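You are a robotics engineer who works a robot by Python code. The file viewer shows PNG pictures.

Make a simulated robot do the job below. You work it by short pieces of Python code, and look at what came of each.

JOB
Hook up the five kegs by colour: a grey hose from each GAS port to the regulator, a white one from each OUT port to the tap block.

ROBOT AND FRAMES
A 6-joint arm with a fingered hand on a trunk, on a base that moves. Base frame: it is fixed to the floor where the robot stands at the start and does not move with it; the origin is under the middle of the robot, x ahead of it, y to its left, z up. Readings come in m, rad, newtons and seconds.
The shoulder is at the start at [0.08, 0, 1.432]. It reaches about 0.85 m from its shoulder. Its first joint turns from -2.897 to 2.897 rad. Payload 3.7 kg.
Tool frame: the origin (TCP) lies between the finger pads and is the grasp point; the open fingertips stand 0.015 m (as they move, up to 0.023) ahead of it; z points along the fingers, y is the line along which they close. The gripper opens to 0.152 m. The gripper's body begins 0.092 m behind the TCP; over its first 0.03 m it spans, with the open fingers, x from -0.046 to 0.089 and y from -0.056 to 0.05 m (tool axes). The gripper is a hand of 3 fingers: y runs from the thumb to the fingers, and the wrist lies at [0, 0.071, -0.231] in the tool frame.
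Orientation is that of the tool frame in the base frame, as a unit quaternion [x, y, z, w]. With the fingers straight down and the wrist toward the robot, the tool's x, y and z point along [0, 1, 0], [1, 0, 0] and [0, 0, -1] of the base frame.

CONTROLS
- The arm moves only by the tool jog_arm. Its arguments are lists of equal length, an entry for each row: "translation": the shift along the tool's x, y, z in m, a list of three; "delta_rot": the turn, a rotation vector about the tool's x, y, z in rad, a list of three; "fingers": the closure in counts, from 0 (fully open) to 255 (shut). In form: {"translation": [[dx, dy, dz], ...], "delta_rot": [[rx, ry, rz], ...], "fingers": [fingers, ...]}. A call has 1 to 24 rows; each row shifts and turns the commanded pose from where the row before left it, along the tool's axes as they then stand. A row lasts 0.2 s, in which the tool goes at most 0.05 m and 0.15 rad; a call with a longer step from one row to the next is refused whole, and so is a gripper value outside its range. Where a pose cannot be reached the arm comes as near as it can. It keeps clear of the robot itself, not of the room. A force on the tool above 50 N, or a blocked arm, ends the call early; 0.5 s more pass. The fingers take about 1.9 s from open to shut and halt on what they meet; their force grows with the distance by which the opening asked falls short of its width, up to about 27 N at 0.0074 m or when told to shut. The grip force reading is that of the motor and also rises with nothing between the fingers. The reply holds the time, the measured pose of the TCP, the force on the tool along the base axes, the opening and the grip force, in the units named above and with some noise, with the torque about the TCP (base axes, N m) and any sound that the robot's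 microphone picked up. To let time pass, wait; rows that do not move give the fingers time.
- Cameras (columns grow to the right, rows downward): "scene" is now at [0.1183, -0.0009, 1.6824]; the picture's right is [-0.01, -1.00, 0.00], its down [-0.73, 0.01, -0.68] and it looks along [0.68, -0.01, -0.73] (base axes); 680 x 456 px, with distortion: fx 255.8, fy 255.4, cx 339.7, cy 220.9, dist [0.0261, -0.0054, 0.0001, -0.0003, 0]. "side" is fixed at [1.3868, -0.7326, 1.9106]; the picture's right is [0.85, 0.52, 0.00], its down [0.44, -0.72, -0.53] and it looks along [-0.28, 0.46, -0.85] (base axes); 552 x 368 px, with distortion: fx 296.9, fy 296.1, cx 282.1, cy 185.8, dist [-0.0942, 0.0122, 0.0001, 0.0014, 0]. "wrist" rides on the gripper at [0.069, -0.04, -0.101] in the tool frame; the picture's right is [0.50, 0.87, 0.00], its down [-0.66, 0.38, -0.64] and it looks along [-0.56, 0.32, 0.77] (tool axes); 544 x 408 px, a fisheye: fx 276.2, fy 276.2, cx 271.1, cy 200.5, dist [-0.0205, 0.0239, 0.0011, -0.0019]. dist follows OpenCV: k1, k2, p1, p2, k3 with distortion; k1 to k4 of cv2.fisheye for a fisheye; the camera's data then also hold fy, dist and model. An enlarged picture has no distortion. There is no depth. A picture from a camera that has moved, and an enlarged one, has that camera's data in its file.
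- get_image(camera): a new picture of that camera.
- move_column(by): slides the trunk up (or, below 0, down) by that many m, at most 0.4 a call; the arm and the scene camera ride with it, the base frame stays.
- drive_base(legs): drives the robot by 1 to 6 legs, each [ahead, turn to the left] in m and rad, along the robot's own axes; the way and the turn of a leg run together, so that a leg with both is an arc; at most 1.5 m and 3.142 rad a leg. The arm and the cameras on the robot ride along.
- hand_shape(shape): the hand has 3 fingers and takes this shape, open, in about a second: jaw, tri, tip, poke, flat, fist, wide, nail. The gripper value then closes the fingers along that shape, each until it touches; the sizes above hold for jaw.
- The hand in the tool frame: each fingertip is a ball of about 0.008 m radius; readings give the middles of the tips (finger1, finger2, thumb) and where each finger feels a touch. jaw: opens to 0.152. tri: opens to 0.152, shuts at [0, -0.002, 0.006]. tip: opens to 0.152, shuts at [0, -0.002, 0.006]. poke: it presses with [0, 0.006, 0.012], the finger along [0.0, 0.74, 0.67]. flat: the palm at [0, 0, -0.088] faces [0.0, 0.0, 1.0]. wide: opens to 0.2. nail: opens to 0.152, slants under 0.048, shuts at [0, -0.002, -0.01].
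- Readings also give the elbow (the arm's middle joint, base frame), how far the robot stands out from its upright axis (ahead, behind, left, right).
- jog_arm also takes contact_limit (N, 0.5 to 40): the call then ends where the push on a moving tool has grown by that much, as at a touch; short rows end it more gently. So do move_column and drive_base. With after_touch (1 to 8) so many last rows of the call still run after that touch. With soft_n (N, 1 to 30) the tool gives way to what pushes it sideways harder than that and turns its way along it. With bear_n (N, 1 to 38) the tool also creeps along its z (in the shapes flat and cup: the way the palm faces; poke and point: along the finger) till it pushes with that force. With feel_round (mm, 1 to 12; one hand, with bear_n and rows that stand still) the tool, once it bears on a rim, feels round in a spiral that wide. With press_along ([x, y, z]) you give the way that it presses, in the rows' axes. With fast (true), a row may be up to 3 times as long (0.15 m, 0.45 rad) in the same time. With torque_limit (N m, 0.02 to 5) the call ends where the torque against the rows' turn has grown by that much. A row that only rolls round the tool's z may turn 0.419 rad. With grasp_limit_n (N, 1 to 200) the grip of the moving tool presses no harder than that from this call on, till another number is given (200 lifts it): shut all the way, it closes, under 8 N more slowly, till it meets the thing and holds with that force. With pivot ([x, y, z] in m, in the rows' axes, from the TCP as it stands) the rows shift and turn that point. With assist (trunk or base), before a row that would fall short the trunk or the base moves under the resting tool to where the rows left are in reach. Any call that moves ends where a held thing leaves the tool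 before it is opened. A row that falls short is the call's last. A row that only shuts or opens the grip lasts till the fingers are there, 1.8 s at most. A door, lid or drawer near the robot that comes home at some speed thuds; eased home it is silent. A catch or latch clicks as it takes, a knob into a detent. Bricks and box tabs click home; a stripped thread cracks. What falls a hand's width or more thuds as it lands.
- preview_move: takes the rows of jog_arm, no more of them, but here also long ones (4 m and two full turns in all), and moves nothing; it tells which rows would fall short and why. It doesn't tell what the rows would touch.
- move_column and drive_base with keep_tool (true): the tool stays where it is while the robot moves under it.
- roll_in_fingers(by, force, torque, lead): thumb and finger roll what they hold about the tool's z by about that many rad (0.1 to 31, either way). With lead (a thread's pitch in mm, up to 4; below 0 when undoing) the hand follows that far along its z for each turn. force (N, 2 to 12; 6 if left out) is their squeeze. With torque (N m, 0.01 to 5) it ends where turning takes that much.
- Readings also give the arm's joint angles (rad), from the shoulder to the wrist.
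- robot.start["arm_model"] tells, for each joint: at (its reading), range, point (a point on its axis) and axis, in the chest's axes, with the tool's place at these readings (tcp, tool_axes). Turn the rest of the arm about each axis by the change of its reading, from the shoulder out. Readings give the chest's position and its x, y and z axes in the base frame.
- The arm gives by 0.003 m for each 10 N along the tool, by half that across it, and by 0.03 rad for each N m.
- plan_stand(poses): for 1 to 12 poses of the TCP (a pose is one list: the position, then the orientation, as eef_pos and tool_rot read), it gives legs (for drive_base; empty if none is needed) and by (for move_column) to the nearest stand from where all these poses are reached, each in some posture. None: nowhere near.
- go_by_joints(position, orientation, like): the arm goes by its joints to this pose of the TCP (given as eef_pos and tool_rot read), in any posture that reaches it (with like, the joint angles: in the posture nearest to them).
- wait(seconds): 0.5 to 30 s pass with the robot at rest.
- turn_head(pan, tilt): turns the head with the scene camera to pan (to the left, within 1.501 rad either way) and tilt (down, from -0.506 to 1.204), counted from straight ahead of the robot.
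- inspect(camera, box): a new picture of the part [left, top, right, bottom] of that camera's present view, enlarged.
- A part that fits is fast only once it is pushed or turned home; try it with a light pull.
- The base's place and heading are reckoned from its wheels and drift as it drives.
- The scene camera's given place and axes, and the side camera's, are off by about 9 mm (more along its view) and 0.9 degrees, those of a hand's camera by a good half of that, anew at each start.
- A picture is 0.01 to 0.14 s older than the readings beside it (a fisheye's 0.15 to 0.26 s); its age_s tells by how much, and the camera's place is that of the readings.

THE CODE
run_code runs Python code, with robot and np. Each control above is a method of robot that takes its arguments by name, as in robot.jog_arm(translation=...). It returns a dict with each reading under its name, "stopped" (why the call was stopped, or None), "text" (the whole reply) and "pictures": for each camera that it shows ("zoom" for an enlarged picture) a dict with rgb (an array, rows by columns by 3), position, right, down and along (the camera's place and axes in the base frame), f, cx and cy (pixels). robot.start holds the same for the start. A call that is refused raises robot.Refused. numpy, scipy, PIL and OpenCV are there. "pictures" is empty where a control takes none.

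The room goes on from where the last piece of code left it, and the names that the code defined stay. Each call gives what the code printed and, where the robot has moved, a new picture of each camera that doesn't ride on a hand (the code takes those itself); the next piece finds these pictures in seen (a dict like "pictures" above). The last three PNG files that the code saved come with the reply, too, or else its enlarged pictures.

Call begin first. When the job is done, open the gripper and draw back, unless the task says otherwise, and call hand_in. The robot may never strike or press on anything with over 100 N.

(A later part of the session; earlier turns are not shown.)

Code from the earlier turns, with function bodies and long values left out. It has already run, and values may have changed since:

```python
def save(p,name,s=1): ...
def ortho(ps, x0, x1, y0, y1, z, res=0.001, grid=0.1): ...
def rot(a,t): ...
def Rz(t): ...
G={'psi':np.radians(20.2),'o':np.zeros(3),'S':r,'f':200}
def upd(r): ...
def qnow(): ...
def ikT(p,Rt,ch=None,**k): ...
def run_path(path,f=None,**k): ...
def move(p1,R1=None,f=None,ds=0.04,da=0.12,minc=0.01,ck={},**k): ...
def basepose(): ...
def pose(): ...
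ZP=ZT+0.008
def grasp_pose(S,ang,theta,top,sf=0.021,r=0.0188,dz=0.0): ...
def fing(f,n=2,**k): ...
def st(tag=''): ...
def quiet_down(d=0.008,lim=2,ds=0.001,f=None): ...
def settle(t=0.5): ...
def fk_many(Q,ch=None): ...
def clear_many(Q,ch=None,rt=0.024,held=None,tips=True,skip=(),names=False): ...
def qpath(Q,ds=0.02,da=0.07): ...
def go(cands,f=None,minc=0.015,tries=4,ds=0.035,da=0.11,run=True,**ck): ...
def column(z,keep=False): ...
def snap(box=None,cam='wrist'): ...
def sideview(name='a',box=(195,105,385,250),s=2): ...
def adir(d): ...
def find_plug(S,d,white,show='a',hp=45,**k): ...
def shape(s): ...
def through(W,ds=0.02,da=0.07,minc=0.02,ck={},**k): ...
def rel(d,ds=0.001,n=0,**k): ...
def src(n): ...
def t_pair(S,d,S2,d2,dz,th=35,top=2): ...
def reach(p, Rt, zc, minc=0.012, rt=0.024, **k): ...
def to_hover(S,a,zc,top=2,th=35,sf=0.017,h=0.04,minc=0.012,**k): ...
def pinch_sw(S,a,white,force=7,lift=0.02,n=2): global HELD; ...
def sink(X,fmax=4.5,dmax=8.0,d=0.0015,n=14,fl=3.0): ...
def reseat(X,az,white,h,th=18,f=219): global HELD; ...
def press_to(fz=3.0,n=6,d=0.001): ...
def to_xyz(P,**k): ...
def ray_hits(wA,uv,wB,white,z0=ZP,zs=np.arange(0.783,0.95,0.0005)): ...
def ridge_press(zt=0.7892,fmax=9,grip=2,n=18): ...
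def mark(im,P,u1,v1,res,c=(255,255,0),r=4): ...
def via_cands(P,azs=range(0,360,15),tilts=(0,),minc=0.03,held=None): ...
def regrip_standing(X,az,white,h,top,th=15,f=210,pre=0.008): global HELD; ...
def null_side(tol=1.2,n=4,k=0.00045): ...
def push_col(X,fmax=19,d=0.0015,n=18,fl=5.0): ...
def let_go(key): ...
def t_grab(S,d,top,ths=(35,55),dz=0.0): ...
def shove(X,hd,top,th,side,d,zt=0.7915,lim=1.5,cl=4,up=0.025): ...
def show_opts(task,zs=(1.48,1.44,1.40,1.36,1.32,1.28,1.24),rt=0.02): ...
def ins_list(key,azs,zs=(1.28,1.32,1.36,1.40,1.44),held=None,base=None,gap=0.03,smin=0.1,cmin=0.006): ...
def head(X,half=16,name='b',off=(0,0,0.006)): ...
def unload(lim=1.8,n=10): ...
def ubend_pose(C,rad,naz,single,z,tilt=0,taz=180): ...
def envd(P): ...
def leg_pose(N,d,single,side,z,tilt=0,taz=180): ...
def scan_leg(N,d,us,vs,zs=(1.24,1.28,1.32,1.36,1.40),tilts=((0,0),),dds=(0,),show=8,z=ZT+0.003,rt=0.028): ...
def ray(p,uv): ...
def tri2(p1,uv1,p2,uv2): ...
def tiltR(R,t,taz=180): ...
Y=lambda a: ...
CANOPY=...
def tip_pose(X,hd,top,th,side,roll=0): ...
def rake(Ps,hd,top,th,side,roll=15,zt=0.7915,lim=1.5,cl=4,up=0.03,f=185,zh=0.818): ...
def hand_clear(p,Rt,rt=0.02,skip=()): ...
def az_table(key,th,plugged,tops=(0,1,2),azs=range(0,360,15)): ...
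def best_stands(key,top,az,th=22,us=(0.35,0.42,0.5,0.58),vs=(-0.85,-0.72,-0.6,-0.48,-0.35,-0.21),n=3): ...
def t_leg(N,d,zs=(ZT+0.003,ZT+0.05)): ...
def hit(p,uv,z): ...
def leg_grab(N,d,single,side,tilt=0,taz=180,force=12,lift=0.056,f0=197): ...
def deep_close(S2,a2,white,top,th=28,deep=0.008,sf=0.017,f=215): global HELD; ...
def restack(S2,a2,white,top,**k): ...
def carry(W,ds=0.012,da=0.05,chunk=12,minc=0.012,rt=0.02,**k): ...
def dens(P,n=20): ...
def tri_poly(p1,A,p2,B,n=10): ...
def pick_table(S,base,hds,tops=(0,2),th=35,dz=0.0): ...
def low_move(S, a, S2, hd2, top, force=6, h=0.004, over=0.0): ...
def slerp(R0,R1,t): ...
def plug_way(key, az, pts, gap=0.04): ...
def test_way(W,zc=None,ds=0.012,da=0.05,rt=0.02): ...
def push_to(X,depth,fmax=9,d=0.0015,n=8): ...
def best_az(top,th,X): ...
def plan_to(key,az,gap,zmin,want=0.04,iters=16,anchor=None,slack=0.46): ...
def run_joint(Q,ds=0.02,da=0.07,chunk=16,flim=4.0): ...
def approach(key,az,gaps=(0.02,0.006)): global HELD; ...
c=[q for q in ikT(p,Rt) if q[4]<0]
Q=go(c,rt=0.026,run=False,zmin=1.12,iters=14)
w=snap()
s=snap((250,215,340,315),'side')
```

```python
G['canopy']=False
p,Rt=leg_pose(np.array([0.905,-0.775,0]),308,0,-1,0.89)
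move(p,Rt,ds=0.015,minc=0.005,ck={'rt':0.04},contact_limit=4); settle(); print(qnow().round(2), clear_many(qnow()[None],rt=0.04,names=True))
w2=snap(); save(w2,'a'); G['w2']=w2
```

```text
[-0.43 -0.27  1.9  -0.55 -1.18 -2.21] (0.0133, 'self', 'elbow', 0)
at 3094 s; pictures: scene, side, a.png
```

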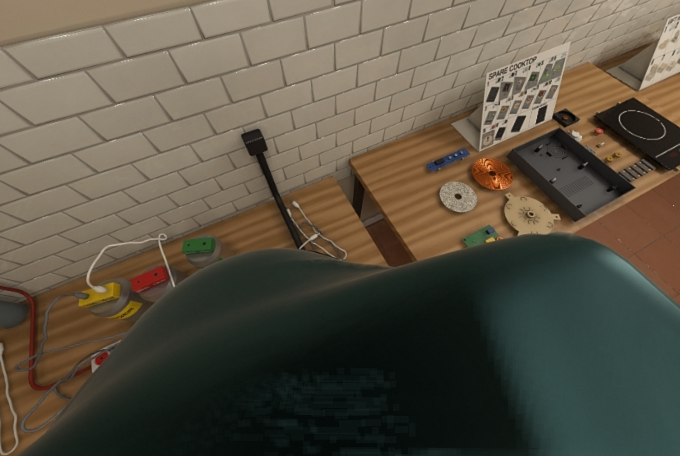

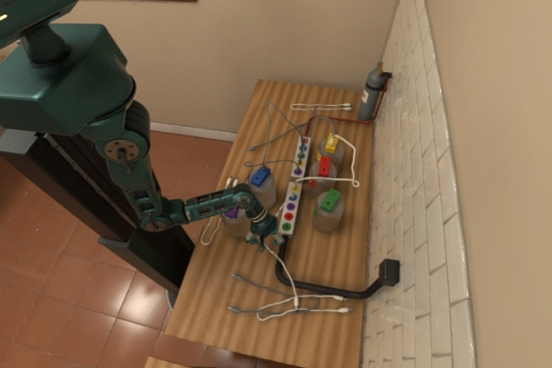

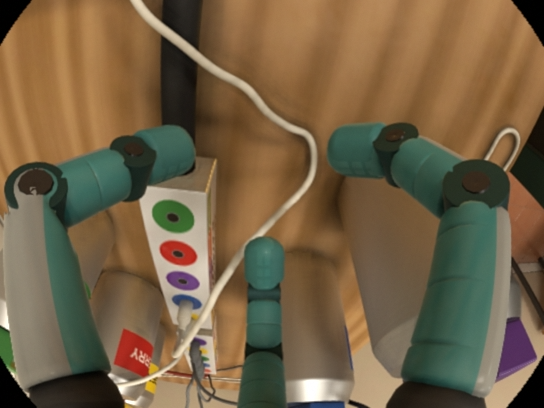

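```python
tri_poly(w2,[(140,10),(162,29),(185,46),(210,66),(242,85),(268,113),(305,134),(313,165),(295,197),(260,235)],G['w1'],[(215,3),(240,32),(270,60),(295,88),(325,110),(360,129),(385,145),(410,160),(412,180),(400,200),(380,250),(355,300)])
s=snap((250,215,340,315),'side'); save(s,'b')
for uv in [(210,66),(242,85),(268,113),(305,134)]: print([hit(w2,uv,z).round(3).tolist() for z in (0.785,0.80,0.815)])
```

```text
(140, 10) [([0.986, -0.845, 0.823], np.float64(0.3))]
(162, 29) [([0.973, -0.833, 0.82], np.float64(0.1))]
(185, 46) [([0.962, -0.821, 0.809], np.float64(0.1))]
(210, 66) [([0.939, -0.816, 0.842], np.float64(0.0))]
(242, 85) [([0.924, -0.796, 0.804], np.float64(0.1))]
(268, 113) [([0.908, -0.804, 0.871], np.float64(0.4))]
(305, 134) [([0.88, -0.774, 0.823], np.float64(0.4))]
(313, 165) [([0.868, -0.746, 0.813], np.float64(0.6))]
(295, 197) [([0.875, -0.717, 0.813], np.float64(2.8))]
(260, 235) [([0.901, -0.706, 0.849], np.float64(0.4))]
[[0.95, -0.803, 0.785], [0.947, -0.806, 0.8], [0.944, -0.809, 0.815]]
[[0.925, -0.79, 0.785], [0.924, -0.794, 0.8], [0.923, -0.799, 0.815]]
[[0.904, -0.77, 0.785], [0.905, -0.776, 0.8], [0.905, -0.782, 0.815]]
[[0.873, -0.757, 0.785], [0.876, -0.763, 0.8], [0.879, -0.77, 0.815]]
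at 3094 s; pictures: b.png
```

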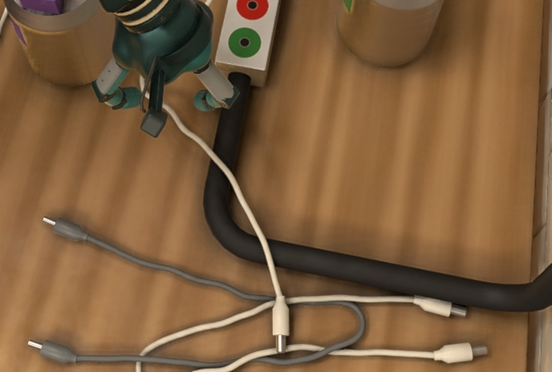

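```python
tri_poly(w2,[(162,29),(185,46),(210,66),(225,76),(242,85),(255,98),(268,113),(285,125)],s,[(160,103),(170,113),(185,132),(200,142),(215,160),(232,182),(245,206)])
```

```text
(162, 29) [([0.968, -0.834, 0.834], np.float64(0.3))]
(185, 46) [([0.934, -0.834, 0.907], np.float64(4.0)), ([0.957, -0.823, 0.826], np.float64(0.2))]
(210, 66) [([0.944, -0.809, 0.813], np.float64(0.1))]
(225, 76) [([0.93, -0.812, 0.846], np.float64(0.0))]
(242, 85) [([0.923, -0.8, 0.818], np.float64(0.0))]
(255, 98) [([0.915, -0.79, 0.812], np.float64(0.4))]
(268, 113) [([0.906, -0.788, 0.83], np.float64(0.6))]
(285, 125) [([0.892, -0.772, 0.809], np.float64(0.0))]
at 3094 s; pictures: none, as the robot has not moved
```

```python
fing(200); N=np.array([0.901,-0.780,0]); p,Rt=leg_pose(N,316,0,-1,0.84)
move(p,Rt,ds=0.012,minc=0.003,ck={'rt':0.026},contact_limit=4); settle(); a=snap([150,60,390,300])
quiet_down(0.043,2.0,0.004); st('down'); b_=snap([150,60,390,300])
fing(255,4,grasp_limit_n=12); st('shut'); rel([0,0,0.04],0.008,n=2); st('lifted')
save(np.hstack([a['rgb'],b_['rgb'],snap([150,60,390,300])['rgb']]),'a'); save(snap((250,215,340,315),'side'),'b'); print(qnow().round(2))
```

```text
down z 0.7979 tipz [0.808  0.8076 0.808 ] r [0.0255 0.0243 0.0247] tz [-0.0102 -0.0097 -0.0101] [False, False, False] chord None 0.0316 0.1 [0.8, 0.5, 0.2]
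shut z 0.7979 tipz [0.8057 0.8049 0.8069] r [0.0098 0.0109 0.0097] tz [-0.0079 -0.007  -0.009 ] [False, False, False] chord None 0.0 12.0 [0.8, 0.4, 0.9]
lifted z 0.8361 tipz [0.844  0.8434 0.8451] r [0.0098 0.0095 0.0097] tz [-0.0079 -0.0073 -0.009 ] [False, False, False] chord None 0.0 12.6 [-0.4, 0.2, 0.0]
[-0.39 -0.28  1.7  -0.52 -0.9  -2.27]
at 3105 s; pictures: scene, side, a.png, b.png
```

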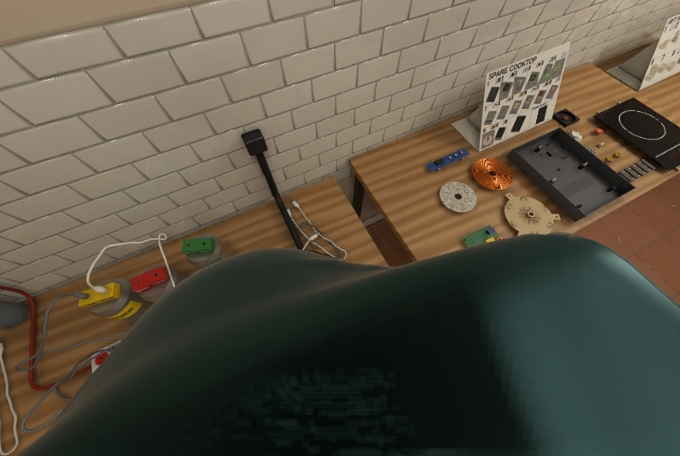

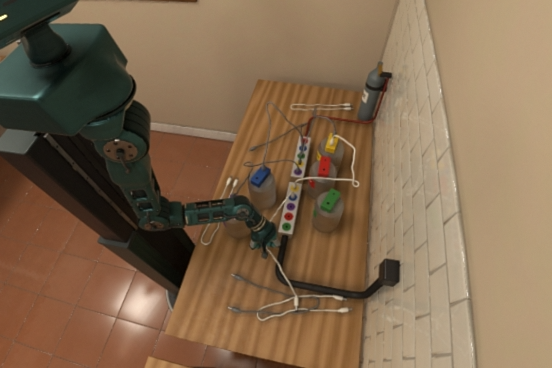

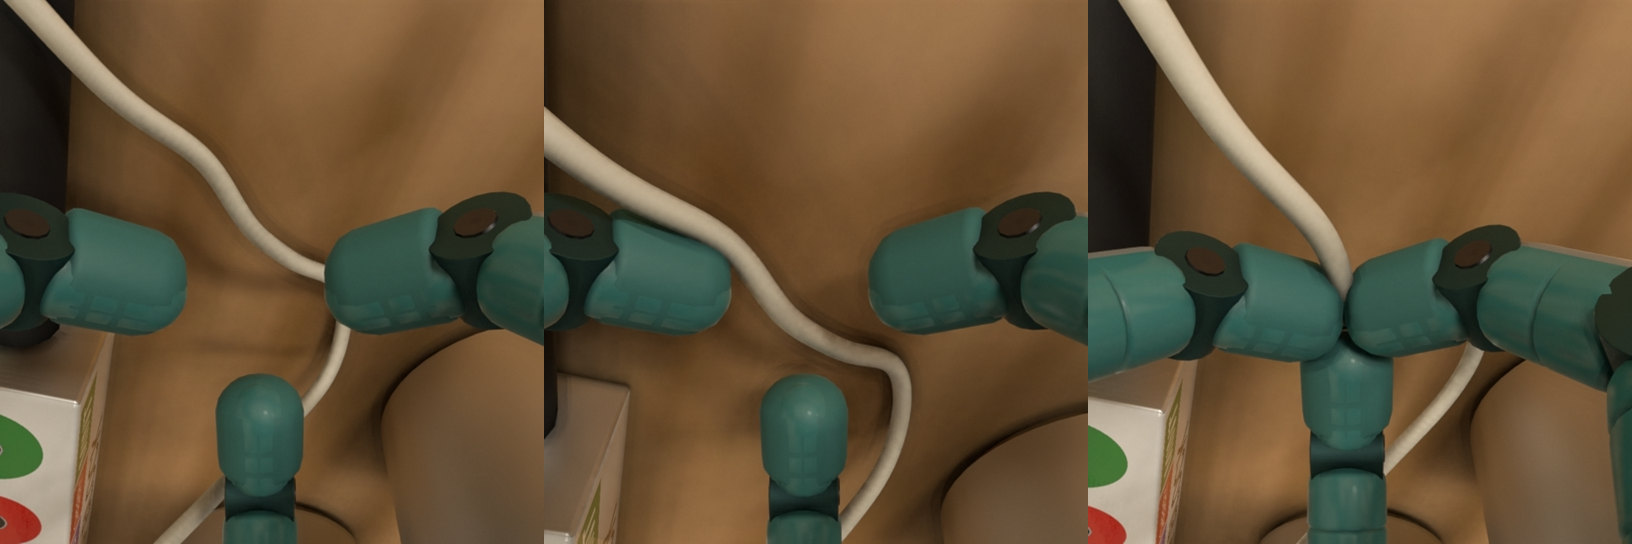

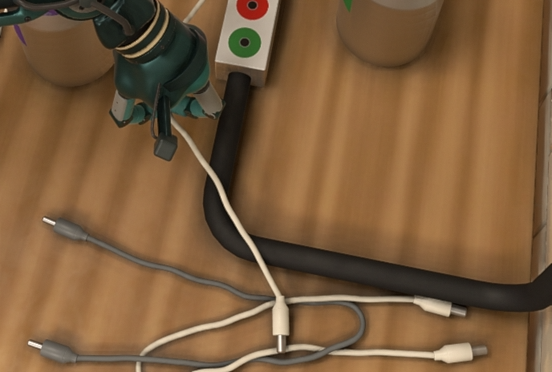

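```python
p,Rt=pose(); R0n=Rt.copy()
r=through([([0.95,-0.81,0.92],Rt),([0.98,-0.82,1.0],Rz(np.radians(-15))@Rt)],ds=0.014,da=0.06,minc=0.004,ck={'rt':0.012},contact_limit=5); settle(); st(); print(qnow().round(2))
sideview('a',(215,195,365,335),1); save(snap(),'b')
```

```text
z 1.0016 tipz [1.0094 1.0089 1.0105] r [0.0098 0.0095 0.0097] tz [-0.0079 -0.0073 -0.009 ] [False, False, False] chord None 0.0 12.1 [-0.3, -0.1, -0.3]
[-0.17 -0.04  2.12 -0.43 -1.51 -2.54]
at 3113 s; pictures: scene, side, a.png, b.png
```

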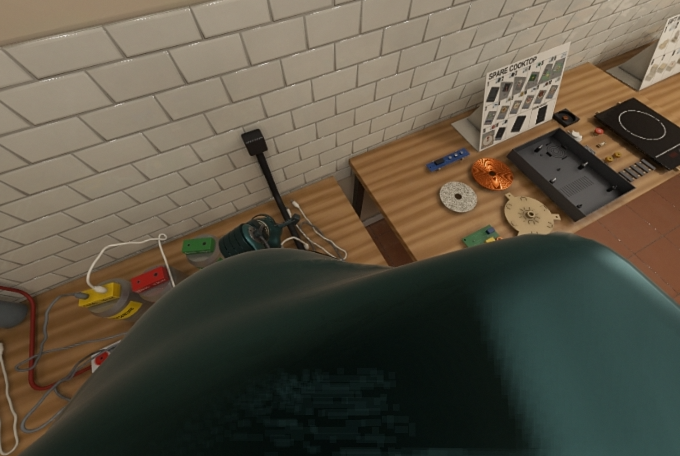

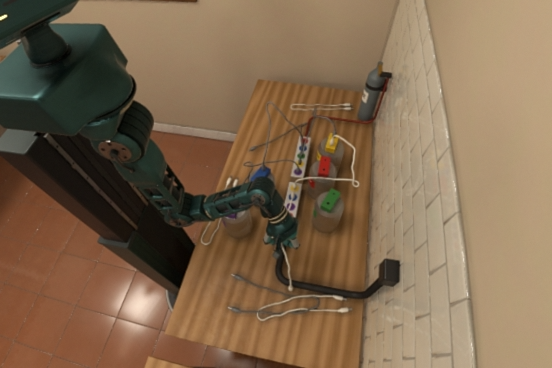

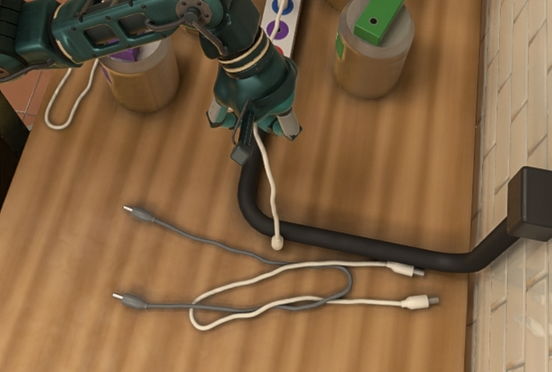

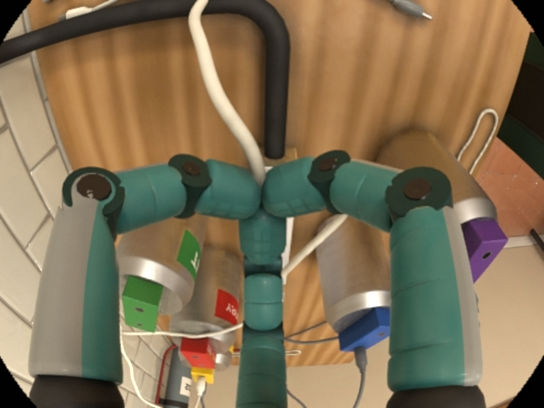

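```python
p,Rt=pose()
r=through([([0.975,-0.815,1.0],Rz(np.radians(-35))@Rt),([0.965,-0.81,0.99],Rz(np.radians(-72))@Rt)],ds=0.014,da=0.06,minc=0.004,ck={'rt':0.012},contact_limit=5); settle(2.0); st(); print(qnow().round(2))
s=snap((215,195,335,305),'side'); w=snap(); save(s,'a'); save(w,'b')
```

```text
Traceback (most recent call last):
  File "code425", line 2, in <module>
    r=through([([0.975,-0.815,1.0],Rz(np.radians(-35))@Rt),([0.965,-0.81,0.99],Rz(np.radians(-72))@Rt)],ds=0.014,da=0.06,minc=0.004,ck={'rt':0.012},contact_limit=5); settle(2.0); st(); print(qnow().round(2))
  File "code84", line 8, in through
    if qs is None or wv[0]<minc: raise Exception('path bad %s'%(wv,))
                                 ^^^^^^^^^^^^^^^^^^^^^^^^^^^^^^^^^^^^
Exception: path bad ('limit', 16, array([-0.28,  0.1 ,  1.92, -0.78, -2.04, -1.73]))
at 3113 s; pictures: none, as the robot has not moved
```

```python
p,Rt=pose(); Ty=lambda d: rot(np.array([0,1.,0]),np.radians(-d))
r=through([([0.975,-0.815,0.99],Ty(5)@Rz(np.radians(-35))@Rt),([0.965,-0.81,0.975],Ty(12)@Rz(np.radians(-72))@Rt)],ds=0.014,da=0.06,minc=0.004,ck={'rt':0.012},contact_limit=5); settle(2.0); st(); print(qnow().round(2))
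s=snap((215,195,335,305),'side'); w=snap(); save(s,'a'); save(w,'b')
```

```text
Traceback (most recent call last):
  File "code426", line 2, in <module>
    r=through([([0.975,-0.815,0.99],Ty(5)@Rz(np.radians(-35))@Rt),([0.965,-0.81,0.975],Ty(12)@Rz(np.radians(-72))@Rt)],ds=0.014,da=0.06,minc=0.004,ck={'rt':0.012},contact_limit=5); settle(2.0); st(); print(qnow().round(2))
  File "code84", line 8, in through
    if qs is None or wv[0]<minc: raise Exception('path bad %s'%(wv,))
                                 ^^^^^^^^^^^^^^^^^^^^^^^^^^^^^^^^^^^^
Exception: path bad ('limit', 20, array([-0.32, -0.  ,  1.96, -0.76, -2.01, -1.34]))
at 3113 s; pictures: none, as the robot has not moved
```

```python
p,Rt=pose()
for z in (0.975,0.94):
  for tilt in (0,12,24):
    for taz in (0,60,-60,120,-120):
        if tilt==0 and taz: continue
        R1=rot(adir(taz+90),np.radians(-tilt))@Rz(np.radians(-72))@Rt; q=[q for q in ikT(np.array([0.965,-0.81,z]),R1,lim=False) if q[4]<0]
        print(z,tilt,taz,R1[:,2].round(2),q[0].round(2) if q else None)
```

```text
0.975 0 0 [ 0.  0. -1.] [-0.27  0.13  1.81 -0.75 -2.16 -1.44]
0.975 12 0 [ 0.21  0.   -0.98] [-0.32 -0.    1.96 -0.75 -2.04 -1.28]
0.975 12 60 [ 0.11  0.18 -0.98] [-0.16  0.04  1.95 -0.56 -2.06 -1.42]
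0.975 12 -60 [ 0.11 -0.18 -0.98] [-0.41  0.1   1.78 -0.92 -2.14 -1.32]
0.975 12 120 [-0.1   0.18 -0.98] [-0.13  0.18  1.77 -0.57 -2.18 -1.55]
0.975 12 -120 [-0.1  -0.18 -0.98] [-0.36  0.22  1.61 -0.92 -2.22 -1.46]
0.975 24 0 [ 0.41  0.   -0.91] [-0.38 -0.14  2.05 -0.77 -1.89 -1.08]
0.975 24 60 [ 0.21  0.35 -0.91] [-0.02 -0.05  2.04 -0.35 -1.93 -1.42]
0.975 24 -60 [ 0.21 -0.35 -0.91] [-0.54  0.09  1.7  -1.08 -2.15 -1.17]
0.975 24 120 [-0.2   0.35 -0.91] [-0.01  0.23  1.67 -0.4  -2.2  -1.63]
0.975 24 -120 [-0.2  -0.35 -0.91] [-0.42  0.32  1.36 -1.04 -2.26 -1.45]
0.94 0 0 [ 0.  0. -1.] [-0.27  0.11  1.69 -0.7  -2.06 -1.34]
0.94 12 0 [ 0.21  0.   -0.98] [-0.32 -0.02  1.84 -0.71 -1.94 -1.19]
0.94 12 60 [ 0.11  0.18 -0.98] [-0.16  0.02  1.84 -0.53 -1.95 -1.35]
0.94 12 -60 [ 0.11 -0.18 -0.98] [-0.41  0.09  1.66 -0.86 -2.06 -1.2 ]
0.94 12 120 [-0.1   0.18 -0.98] [-0.13  0.16  1.66 -0.53 -2.07 -1.47]
0.94 12 -120 [-0.1  -0.18 -0.98] [-0.36  0.22  1.48 -0.85 -2.14 -1.34]
0.94 24 0 [ 0.41  0.   -0.91] [-0.38 -0.15  1.93 -0.74 -1.79 -0.99]
0.94 24 60 [ 0.21  0.35 -0.91] [-0.02 -0.07  1.93 -0.33 -1.8  -1.38]
0.94 24 -60 [ 0.21 -0.35 -0.91] [-0.54  0.09  1.57 -1.01 -2.08 -1.04]
0.94 24 120 [-0.2   0.35 -0.91] [-0.01  0.22  1.56 -0.37 -2.08 -1.57]
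0.94 24 -120 [-0.2  -0.35 -0.91] [-0.42  0.33  1.21 -0.95 -2.19 -1.3 ]
at 3113 s; pictures: none, as the robot has not moved
```

```python
p,Rt=pose(); Tl=lambda t,az=20: rot(adir(az+90),np.radians(-t))
r=through([([0.975,-0.815,1.0],Tl(12)@Rz(np.radians(-35))@Rt),([0.96,-0.815,0.995],Tl(24)@Rz(np.radians(-72))@Rt)],ds=0.014,da=0.06,minc=0.004,ck={'rt':0.012},contact_limit=5); settle(2.0); st(); print(qnow().round(2))
s=snap((215,195,335,305),'side'); w=snap(); save(s,'a'); save(w,'b')
```

```text
z 0.9957 tipz [1.0007 1.0063 1.0018] r [0.0098 0.0095 0.0097] tz [-0.0079 -0.0073 -0.009 ] [False, False, False] chord None 0.0 11.5 [-0.3, 0.1, -0.8]
[-0.24 -0.15  2.18 -0.62 -1.89 -1.23]
at 3120 s; pictures: scene, side, a.png, b.png
```

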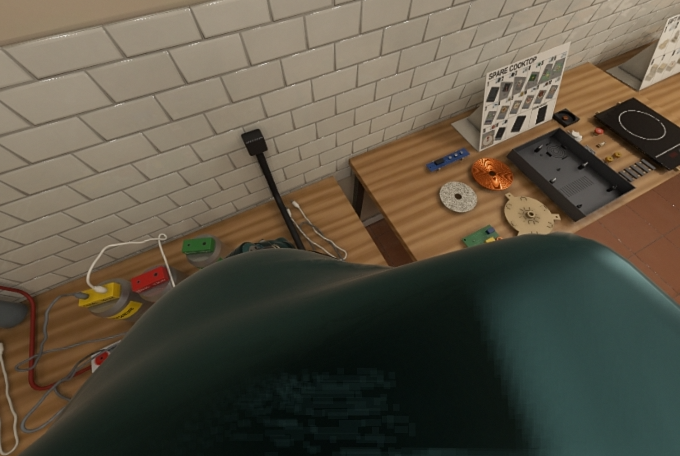

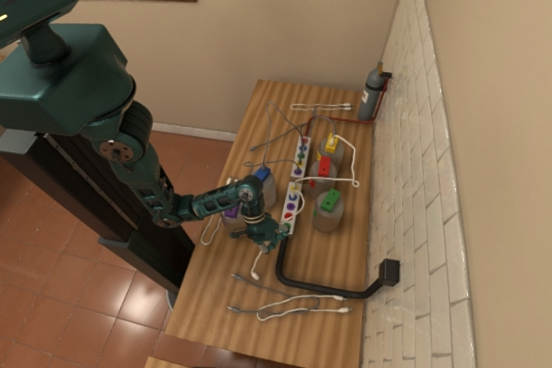

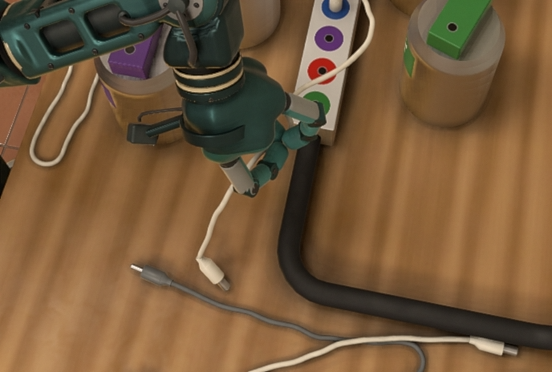

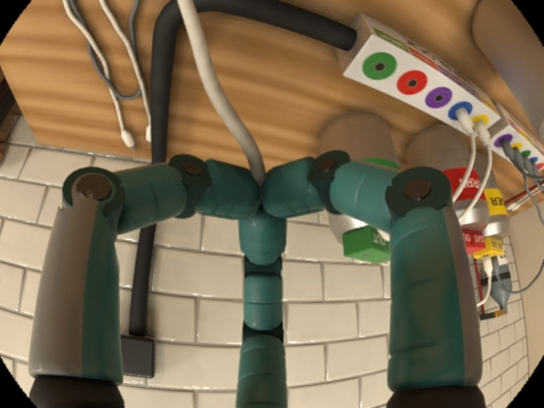

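```python
p,Rt=pose(); Rv=Tl(-24)@Rt
for P,t,az,dz in [((0.96,-0.815,1.035),28,20,0),((0.93,-0.81,1.03),28,20,-10),((0.92,-0.81,1.03),32,30,-15),((0.92,-0.81,1.0),28,30,-15),((0.95,-0.81,0.96),24,20,-15),((0.99,-0.81,0.90),12,20,-20),((1.02,-0.81,0.85),0,20,-25)]:
    R1=Tl(t,az)@Rz(np.radians(dz))@Rv; q=[q for q in ikT(np.array(P),R1,lim=False) if q[4]<0]; print(P,t,az,dz,q[0].round(2) if q else None, clear_many(np.array(q[:1]),rt=0.012,names=True) if q else None)
```

```text
(0.96, -0.815, 1.035) 28 20 0 [-0.23 -0.16  2.33 -0.63 -1.95 -1.27] (0.0464, 'self', 'elbow', 0)
(0.93, -0.81, 1.03) 28 20 -10 [-0.26 -0.21  2.38 -0.59 -2.06 -1.09] (0.0283, 'self', 'elbow', 0)
(0.92, -0.81, 1.03) 32 30 -15 [-0.13 -0.27  2.42 -0.41 -2.02 -1.06] (0.0098, 'self', 'elbow', 0)
(0.92, -0.81, 1.0) 28 30 -15 [-0.16 -0.25  2.31 -0.43 -2.   -1.03] (0.0143, 'self', 'elbow', 0)
(0.95, -0.81, 0.96) 24 20 -15 [-0.23 -0.16  2.07 -0.51 -1.93 -0.94] (0.0454, 'self', 'elbow', 0)
(0.99, -0.81, 0.9) 12 20 -20 [-0.2   0.09  1.59 -0.5  -1.95 -0.88] (0.0674, 'black', 'ttip', 0)
(1.02, -0.81, 0.85) 0 20 -25 [-0.19  0.41  0.91 -0.47 -1.84 -0.73] (0.0355, 'black', 'ttip', 0)
at 3120 s; pictures: none, as the robot has not moved
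```

```python
R1=Tl(35,30)@Rz(np.radians(-14))@Rv; P=np.array([0.935,-0.812,1.035]); print([q.round(2) for q in ikT(P,R1,lim=False) if q[4]<0])
r=through([(P,R1)],ds=0.012,da=0.05,minc=0.004,ck={'rt':0.012},contact_limit=5); settle(2.0); st(); print(qnow().round(2))
s=snap((215,195,335,305),'side'); w=snap(); save(s,'a'); save(w,'b')
```

```text
[array([-0.09, -0.26,  2.42, -0.38, -1.96, -1.08])]
 z 1.0344 tipz [1.0399 1.0455 1.0372] r [0.0098 0.0095 0.0097] tz [-0.0079 -0.0073 -0.009 ] [False, False, False] chord None 0.0 11.9 [1.1, -0.8, 0.1]
[-0.09 -0.25  2.41 -0.38 -1.97 -1.08]
at 3125 s; pictures: scene, side, a.png, b.png
```

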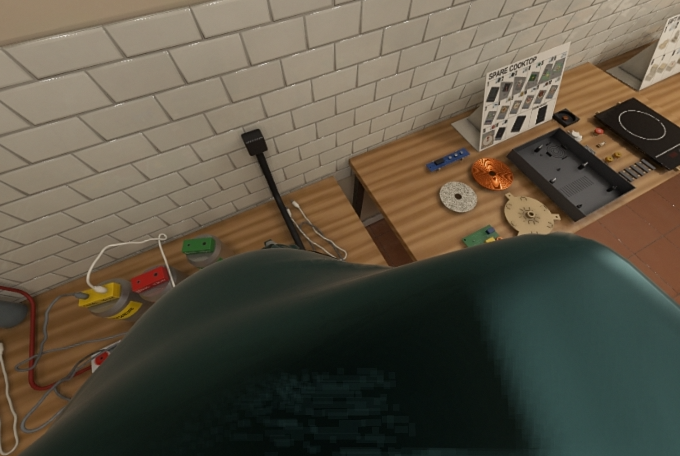

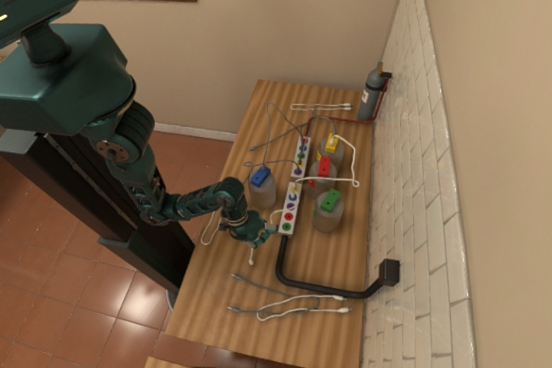

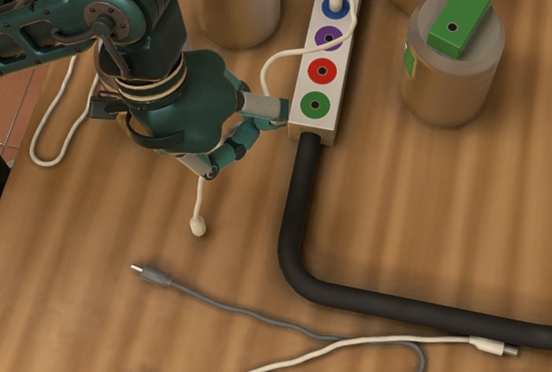

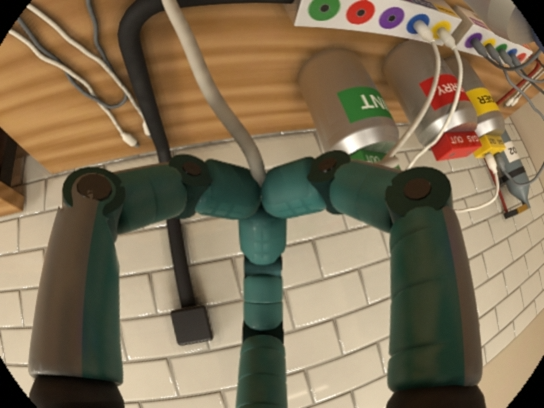

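```python
print(hit(s,(198,236),0.785).round(3))
r=upd(robot.drive_base(legs=[[-0.055,0]])); settle(1.5); print(basepose().round(3),pose()[0].round(3))
s=snap((215,195,335,305),'side'); print(hit(s,(175,232),0.785).round(3)); a=s
p,Rt=pose(); d=adir(14)
Rv2=Rz(np.radians(-20))@Rv
W=[(p+d*0.025-[0,0,0.025],Tl(31,30)@Rv2),(p+d*0.075-[0,0,0.07],Tl(22,30)@Rv2),(p+d*0.125-[0,0,0.13],Tl(10,30)@Rv2),(p+d*0.145-[0,0,0.175],Tl(3,30)@Rv2)]
r=through(W,ds=0.012,da=0.05,minc=0.004,ck={'rt':0.012},contact_limit=5); settle(1.0); st(); print(qnow().round(2))
save(np.hstack([a['rgb'],snap((215,195,335,305),'side')['rgb']]),'a')
```

```text
[ 0.862 -0.861  0.785]
[ 0.518 -0.842  0.024] [ 0.879 -0.813  1.034]
[ 0.835 -0.861  0.785]
Traceback (most recent call last):
  File "code431", line 7, in <module>
    r=through(W,ds=0.012,da=0.05,minc=0.004,ck={'rt':0.012},contact_limit=5); settle(1.0); st(); print(qnow().round(2))
  File "code84", line 8, in through
    if qs is None or wv[0]<minc: raise Exception('path bad %s'%(wv,))
                                 ^^^^^^^^^^^^^^^^^^^^^^^^^^^^^^^^^^^^
Exception: path bad ('limit', 2, array([-0.11, -0.14,  2.24, -0.37, -2.03, -0.98]))
at 3131 s; pictures: scene, side, 4429_zoom.png
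```

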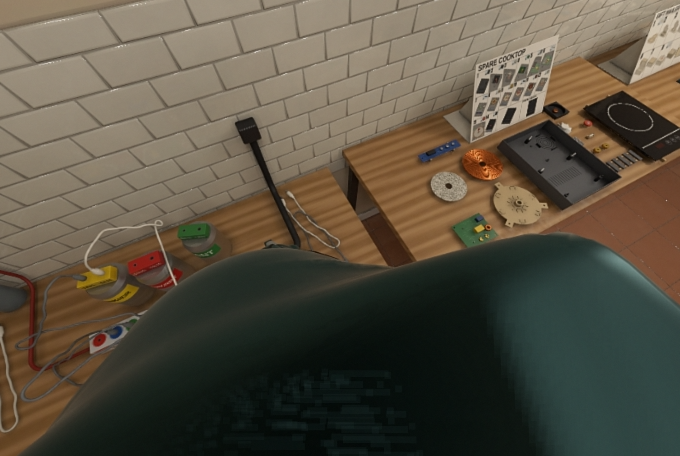

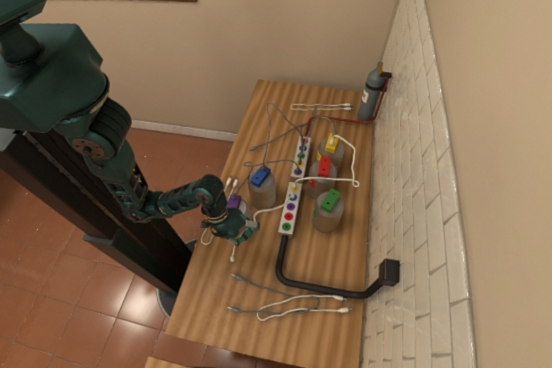

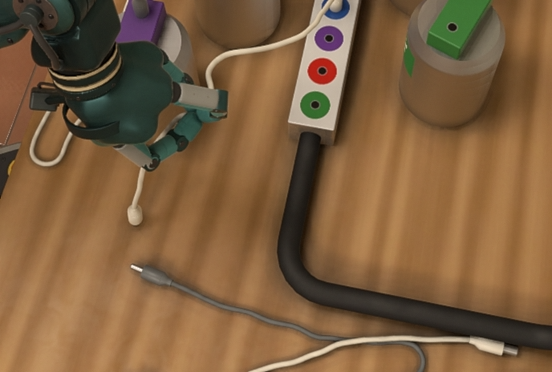

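```python
p,Rt=pose(); Rv2=Rz(np.radians(-16))@Rv
W=[(p+d*0.025-[0,0,0.025],Tl(35,30)@Rv2),(p+d*0.075-[0,0,0.07],Tl(28,30)@Rv2),(p+d*0.125-[0,0,0.13],Tl(16,30)@Rv2),(p+d*0.15-[0,0,0.175],Tl(8,30)@Rv2)]
r=through(W,ds=0.012,da=0.05,minc=0.004,ck={'rt':0.012},contact_limit=5); settle(1.0); st(); print(qnow().round(2))
save(snap((215,195,335,305),'side'),'a')
```

```text
z 0.8583 tipz [0.8659 0.8668 0.8661] r [0.0098 0.0095 0.0097] tz [-0.0079 -0.0073 -0.009 ] [False, False, False] chord None 0.0 12.1 [0.4, 0.1, -0.1]
[-0.23  0.51  0.79 -0.48 -1.66 -0.77]
at 3145 s; pictures: scene, side, a.png
```

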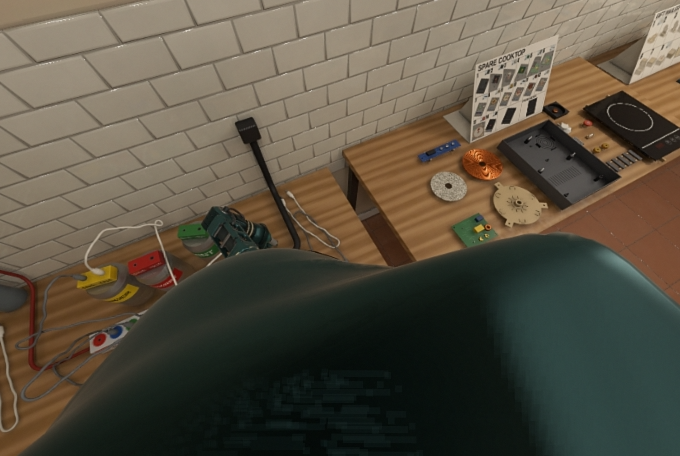

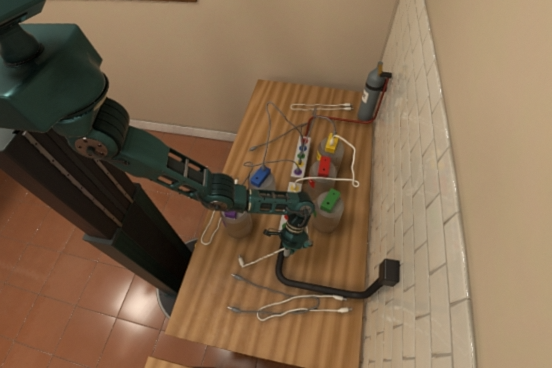

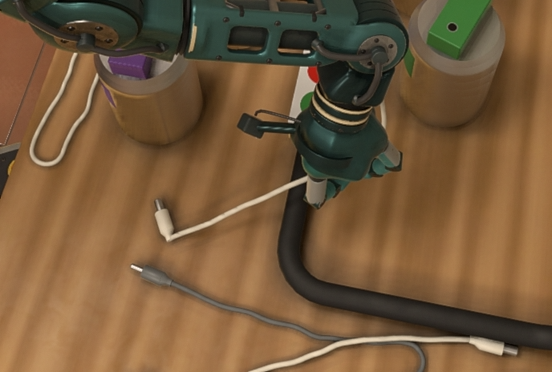

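```python
p,Rt=pose()
r=through([(p+adir(-5)*0.04-[0,0,0.02],Rt)],ds=0.006,minc=0.004,ck={'rt':0.012},contact_limit=5); settle(); print(qnow().round(2)); a=snap((215,195,335,305),'side')
fing(215,3); fing(170,2); rel([0,0,0.05],0.008,n=2); st()
save(np.hstack([a['rgb'],snap((215,195,335,305),'side')['rgb']]),'a'); save(snap(),'b')
```

```text
Traceback (most recent call last):
  File "code433", line 2, in <module>
    r=through([(p+adir(-5)*0.04-[0,0,0.02],Rt)],ds=0.006,minc=0.004,ck={'rt':0.012},contact_limit=5); settle(); print(qnow().round(2)); a=snap((215,195,335,305),'side')
  File "code84", line 8, in through
    if qs is None or wv[0]<minc: raise Exception('path bad %s'%(wv,))
                                 ^^^^^^^^^^^^^^^^^^^^^^^^^^^^^^^^^^^^
Exception: path bad ('reach', 4)
at 3145 s; pictures: none, as the robot has not moved
```

```python
r=upd(robot.drive_base(legs=[[0.042,0]])); column(1.455); settle(); print(basepose().round(3),pose()[0].round(3)); a=snap((215,195,335,305),'side')
fing(215,3); fing(170,2); rel([0,0,0.05],0.008,n=2); st()
save(np.hstack([a['rgb'],snap((215,195,335,305),'side')['rgb']]),'a'); save(snap(),'b')
```

```text
[ 0.557 -0.843  0.022] [ 1.066 -0.778  0.838]
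 z 0.8876 tipz [0.8953 0.8997 0.8911] r [0.0336 0.0325 0.0336] tz [-0.0084 -0.008  -0.0074] [False, False, False] chord None 0.0495 0.0 [-0.4, -0.1, -0.2]
at 3152 s; pictures: scene, side, a.png, b.png
```

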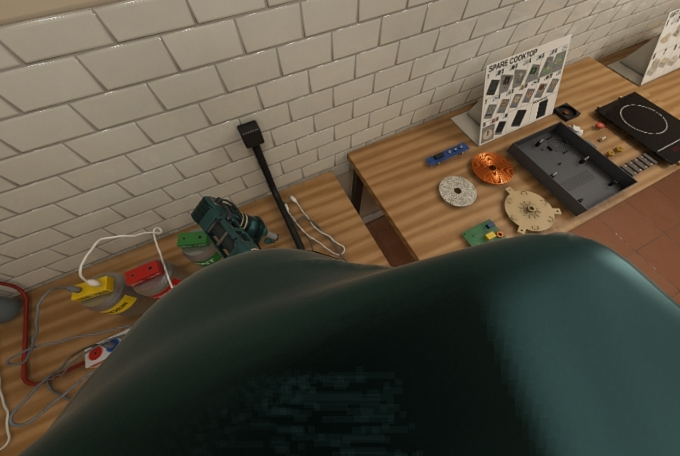

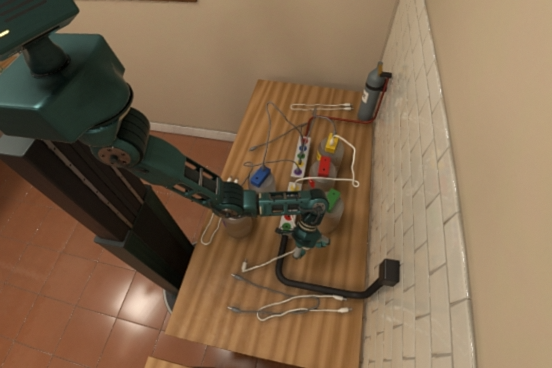

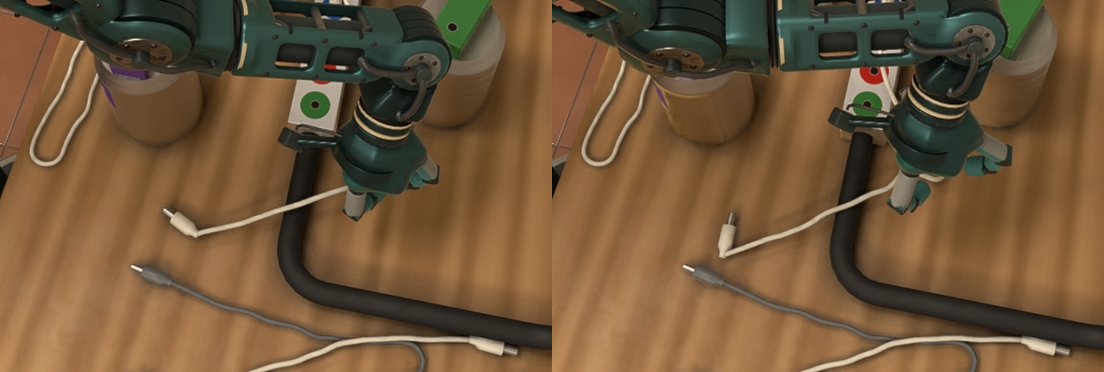

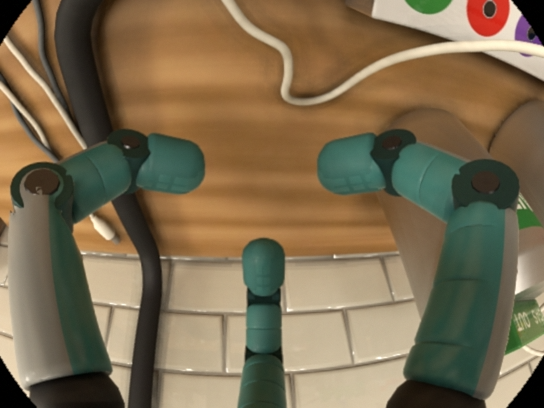

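```python
column(1.48); rel([-0.01,-0.03,0.02],0.01); fing(200); shape('tri'); fing(200,2,grasp_limit_n=200)
r=upd(robot.drive_base(legs=[[0.02,0]])); print(basepose().round(3))
G['top']=0; G['canopy']=True
p,Rt=grasp_pose(np.array([0.815,-0.875,ZP]),np.radians(185),np.radians(40),0,sf=0.02)
reach(p+[0,0,0.055],Rt,1.43); fing(100); settle(); print(qnow().round(2)); G['canopy']=False
w=snap(); save(ortho([w],0.74,0.98,-1.0,-0.76,ZP,0.0004,0.05),'a')
```

```text
[ 0.569 -0.84   0.026]
posture [[-0.09, 0.13, 1.33, -0.61, -1.88, -2.39]]
[-0.1   0.12  1.32 -0.61 -1.88 -2.39]
at 3169 s; pictures: scene, side, a.png
```

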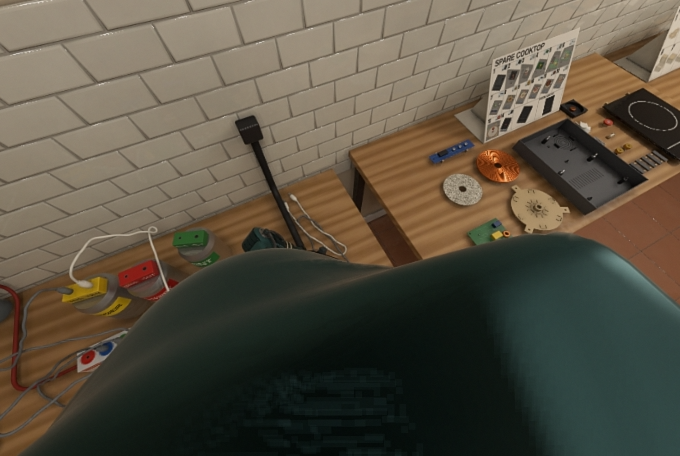

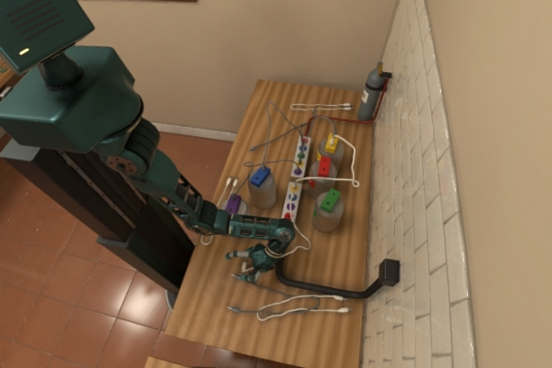

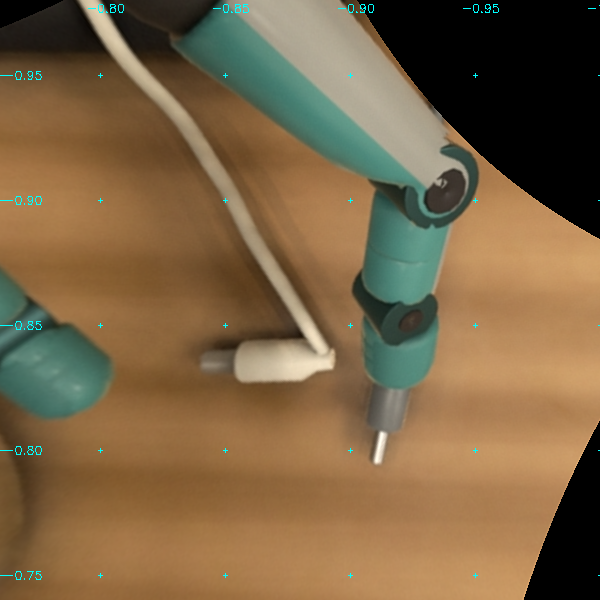

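```python
ok=rake([(0.812,-0.892),(0.811,-0.920)],190,0,66,1,roll=18,up=0.025)
C=np.array([0.837,-0.890]); Ps=[tuple(C+0.046*adir(t)[:2]) for t in (66,90,112,134,152,166)]
ok=rake(Ps,190,0,66,1,roll=20)
p,Rt=grasp_pose(np.array([0.80,-0.90,ZP]),np.radians(185),np.radians(38),0,sf=0.02); move(p+[0,0,0.045],Rt,minc=-0.002,ck={'tips':False},ds=0.012); fing(60); settle()
w=snap(); save(ortho([w],0.74,0.98,-1.0,-0.76,ZP,0.0004,0.05),'a')
```

```text
down z 0.8102 tipz [0.8162 0.8065 0.7915] r [0.0291 0.0291 0.028 ] tz [0.0057 0.0064 0.0066] [False, False, False] chord None 0.0425 0.1 [0.1, -0.3, 1.0]
pushed z 0.8094 tipz [0.8154 0.8058 0.7907] r [0.0291 0.0291 0.028 ] tz [0.0057 0.0064 0.0066] [False, False, False] chord None 0.0425 0.0 [0.7, 0.3, 0.1]
down z 0.8102 tipz [0.8164 0.8072 0.7908] r [0.0291 0.0291 0.028 ] tz [0.0057 0.0064 0.0066] [False, False, False] chord None 0.0425 0.1 [-0.1, 0.6, 0.0]
pushed z 0.8095 tipz [0.8156 0.8066 0.7901] r [0.0291 0.0291 0.028 ] tz [0.0057 0.0064 0.0066] [False, False, False] chord None 0.0425 0.1 [-0.3, -0.6, 0.6]
at 3195 s; pictures: scene, side, a.png
```

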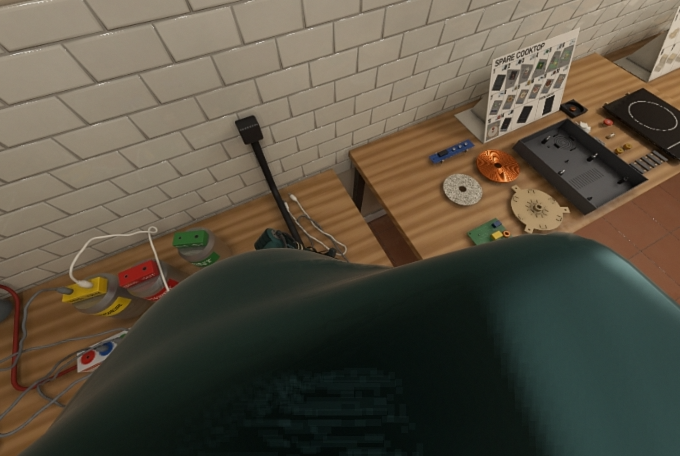

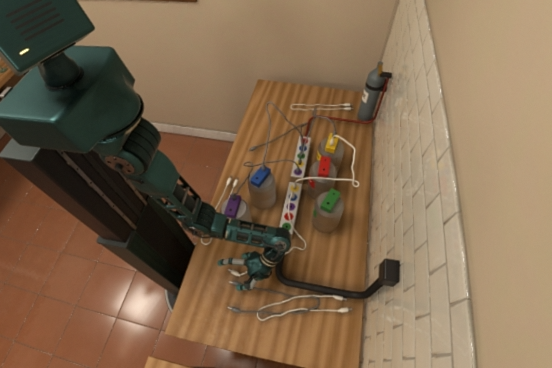

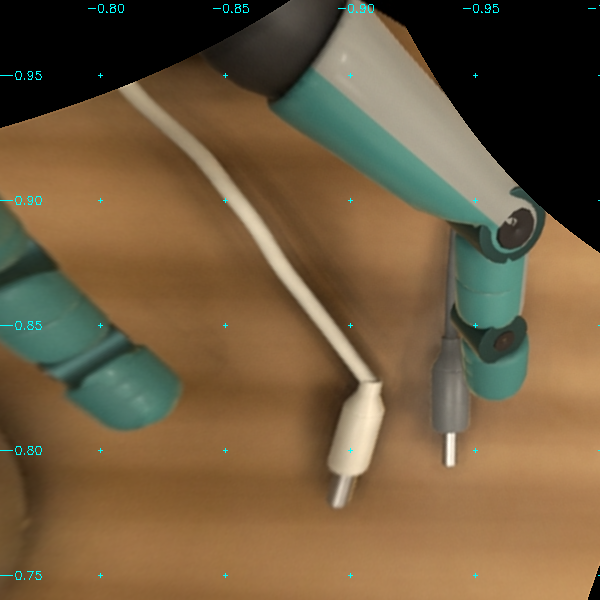

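```python
ok=rake([(0.820,-0.9225),(0.819,-0.938)],185,0,66,1,roll=20,up=0.025)
p,Rt=grasp_pose(np.array([0.795,-0.915,ZP]),np.radians(178),np.radians(38),0,sf=0.02); move(p+[0,0,0.045],Rt,minc=-0.002,ck={'tips':False},ds=0.012); fing(0); settle()
w=snap(); save(ortho([w],0.74,0.98,-1.0,-0.76,ZP,0.0004,0.05),'c')
Sx,ax=find_plug([0.791,-0.899],165,True,show='a'); Sg,ag=find_plug([0.808,-0.956],186,False,show='b',sp=0.005)
```

```text
down z 0.8112 tipz [0.8169 0.8089 0.792 ] r [0.0288 0.0296 0.0291] tz [0.0063 0.0064 0.0057] [False, False, False] chord None 0.0408 0.1 [-0.1, -0.4, 0.4]
pushed z 0.8112 tipz [0.8169 0.809  0.792 ] r [0.0288 0.0296 0.0291] tz [0.0063 0.0064 0.0057] [False, False, False] chord None 0.0406 0.1 [0.2, -0.5, 1.3]
plug [ 0.7946 -0.898   0.7889] 164.0 0.792
plug [ 0.8098 -0.9565  0.7875] -176.9 0.703
at 3210 s; pictures: scene, side, c.png, a.png, b.png
```

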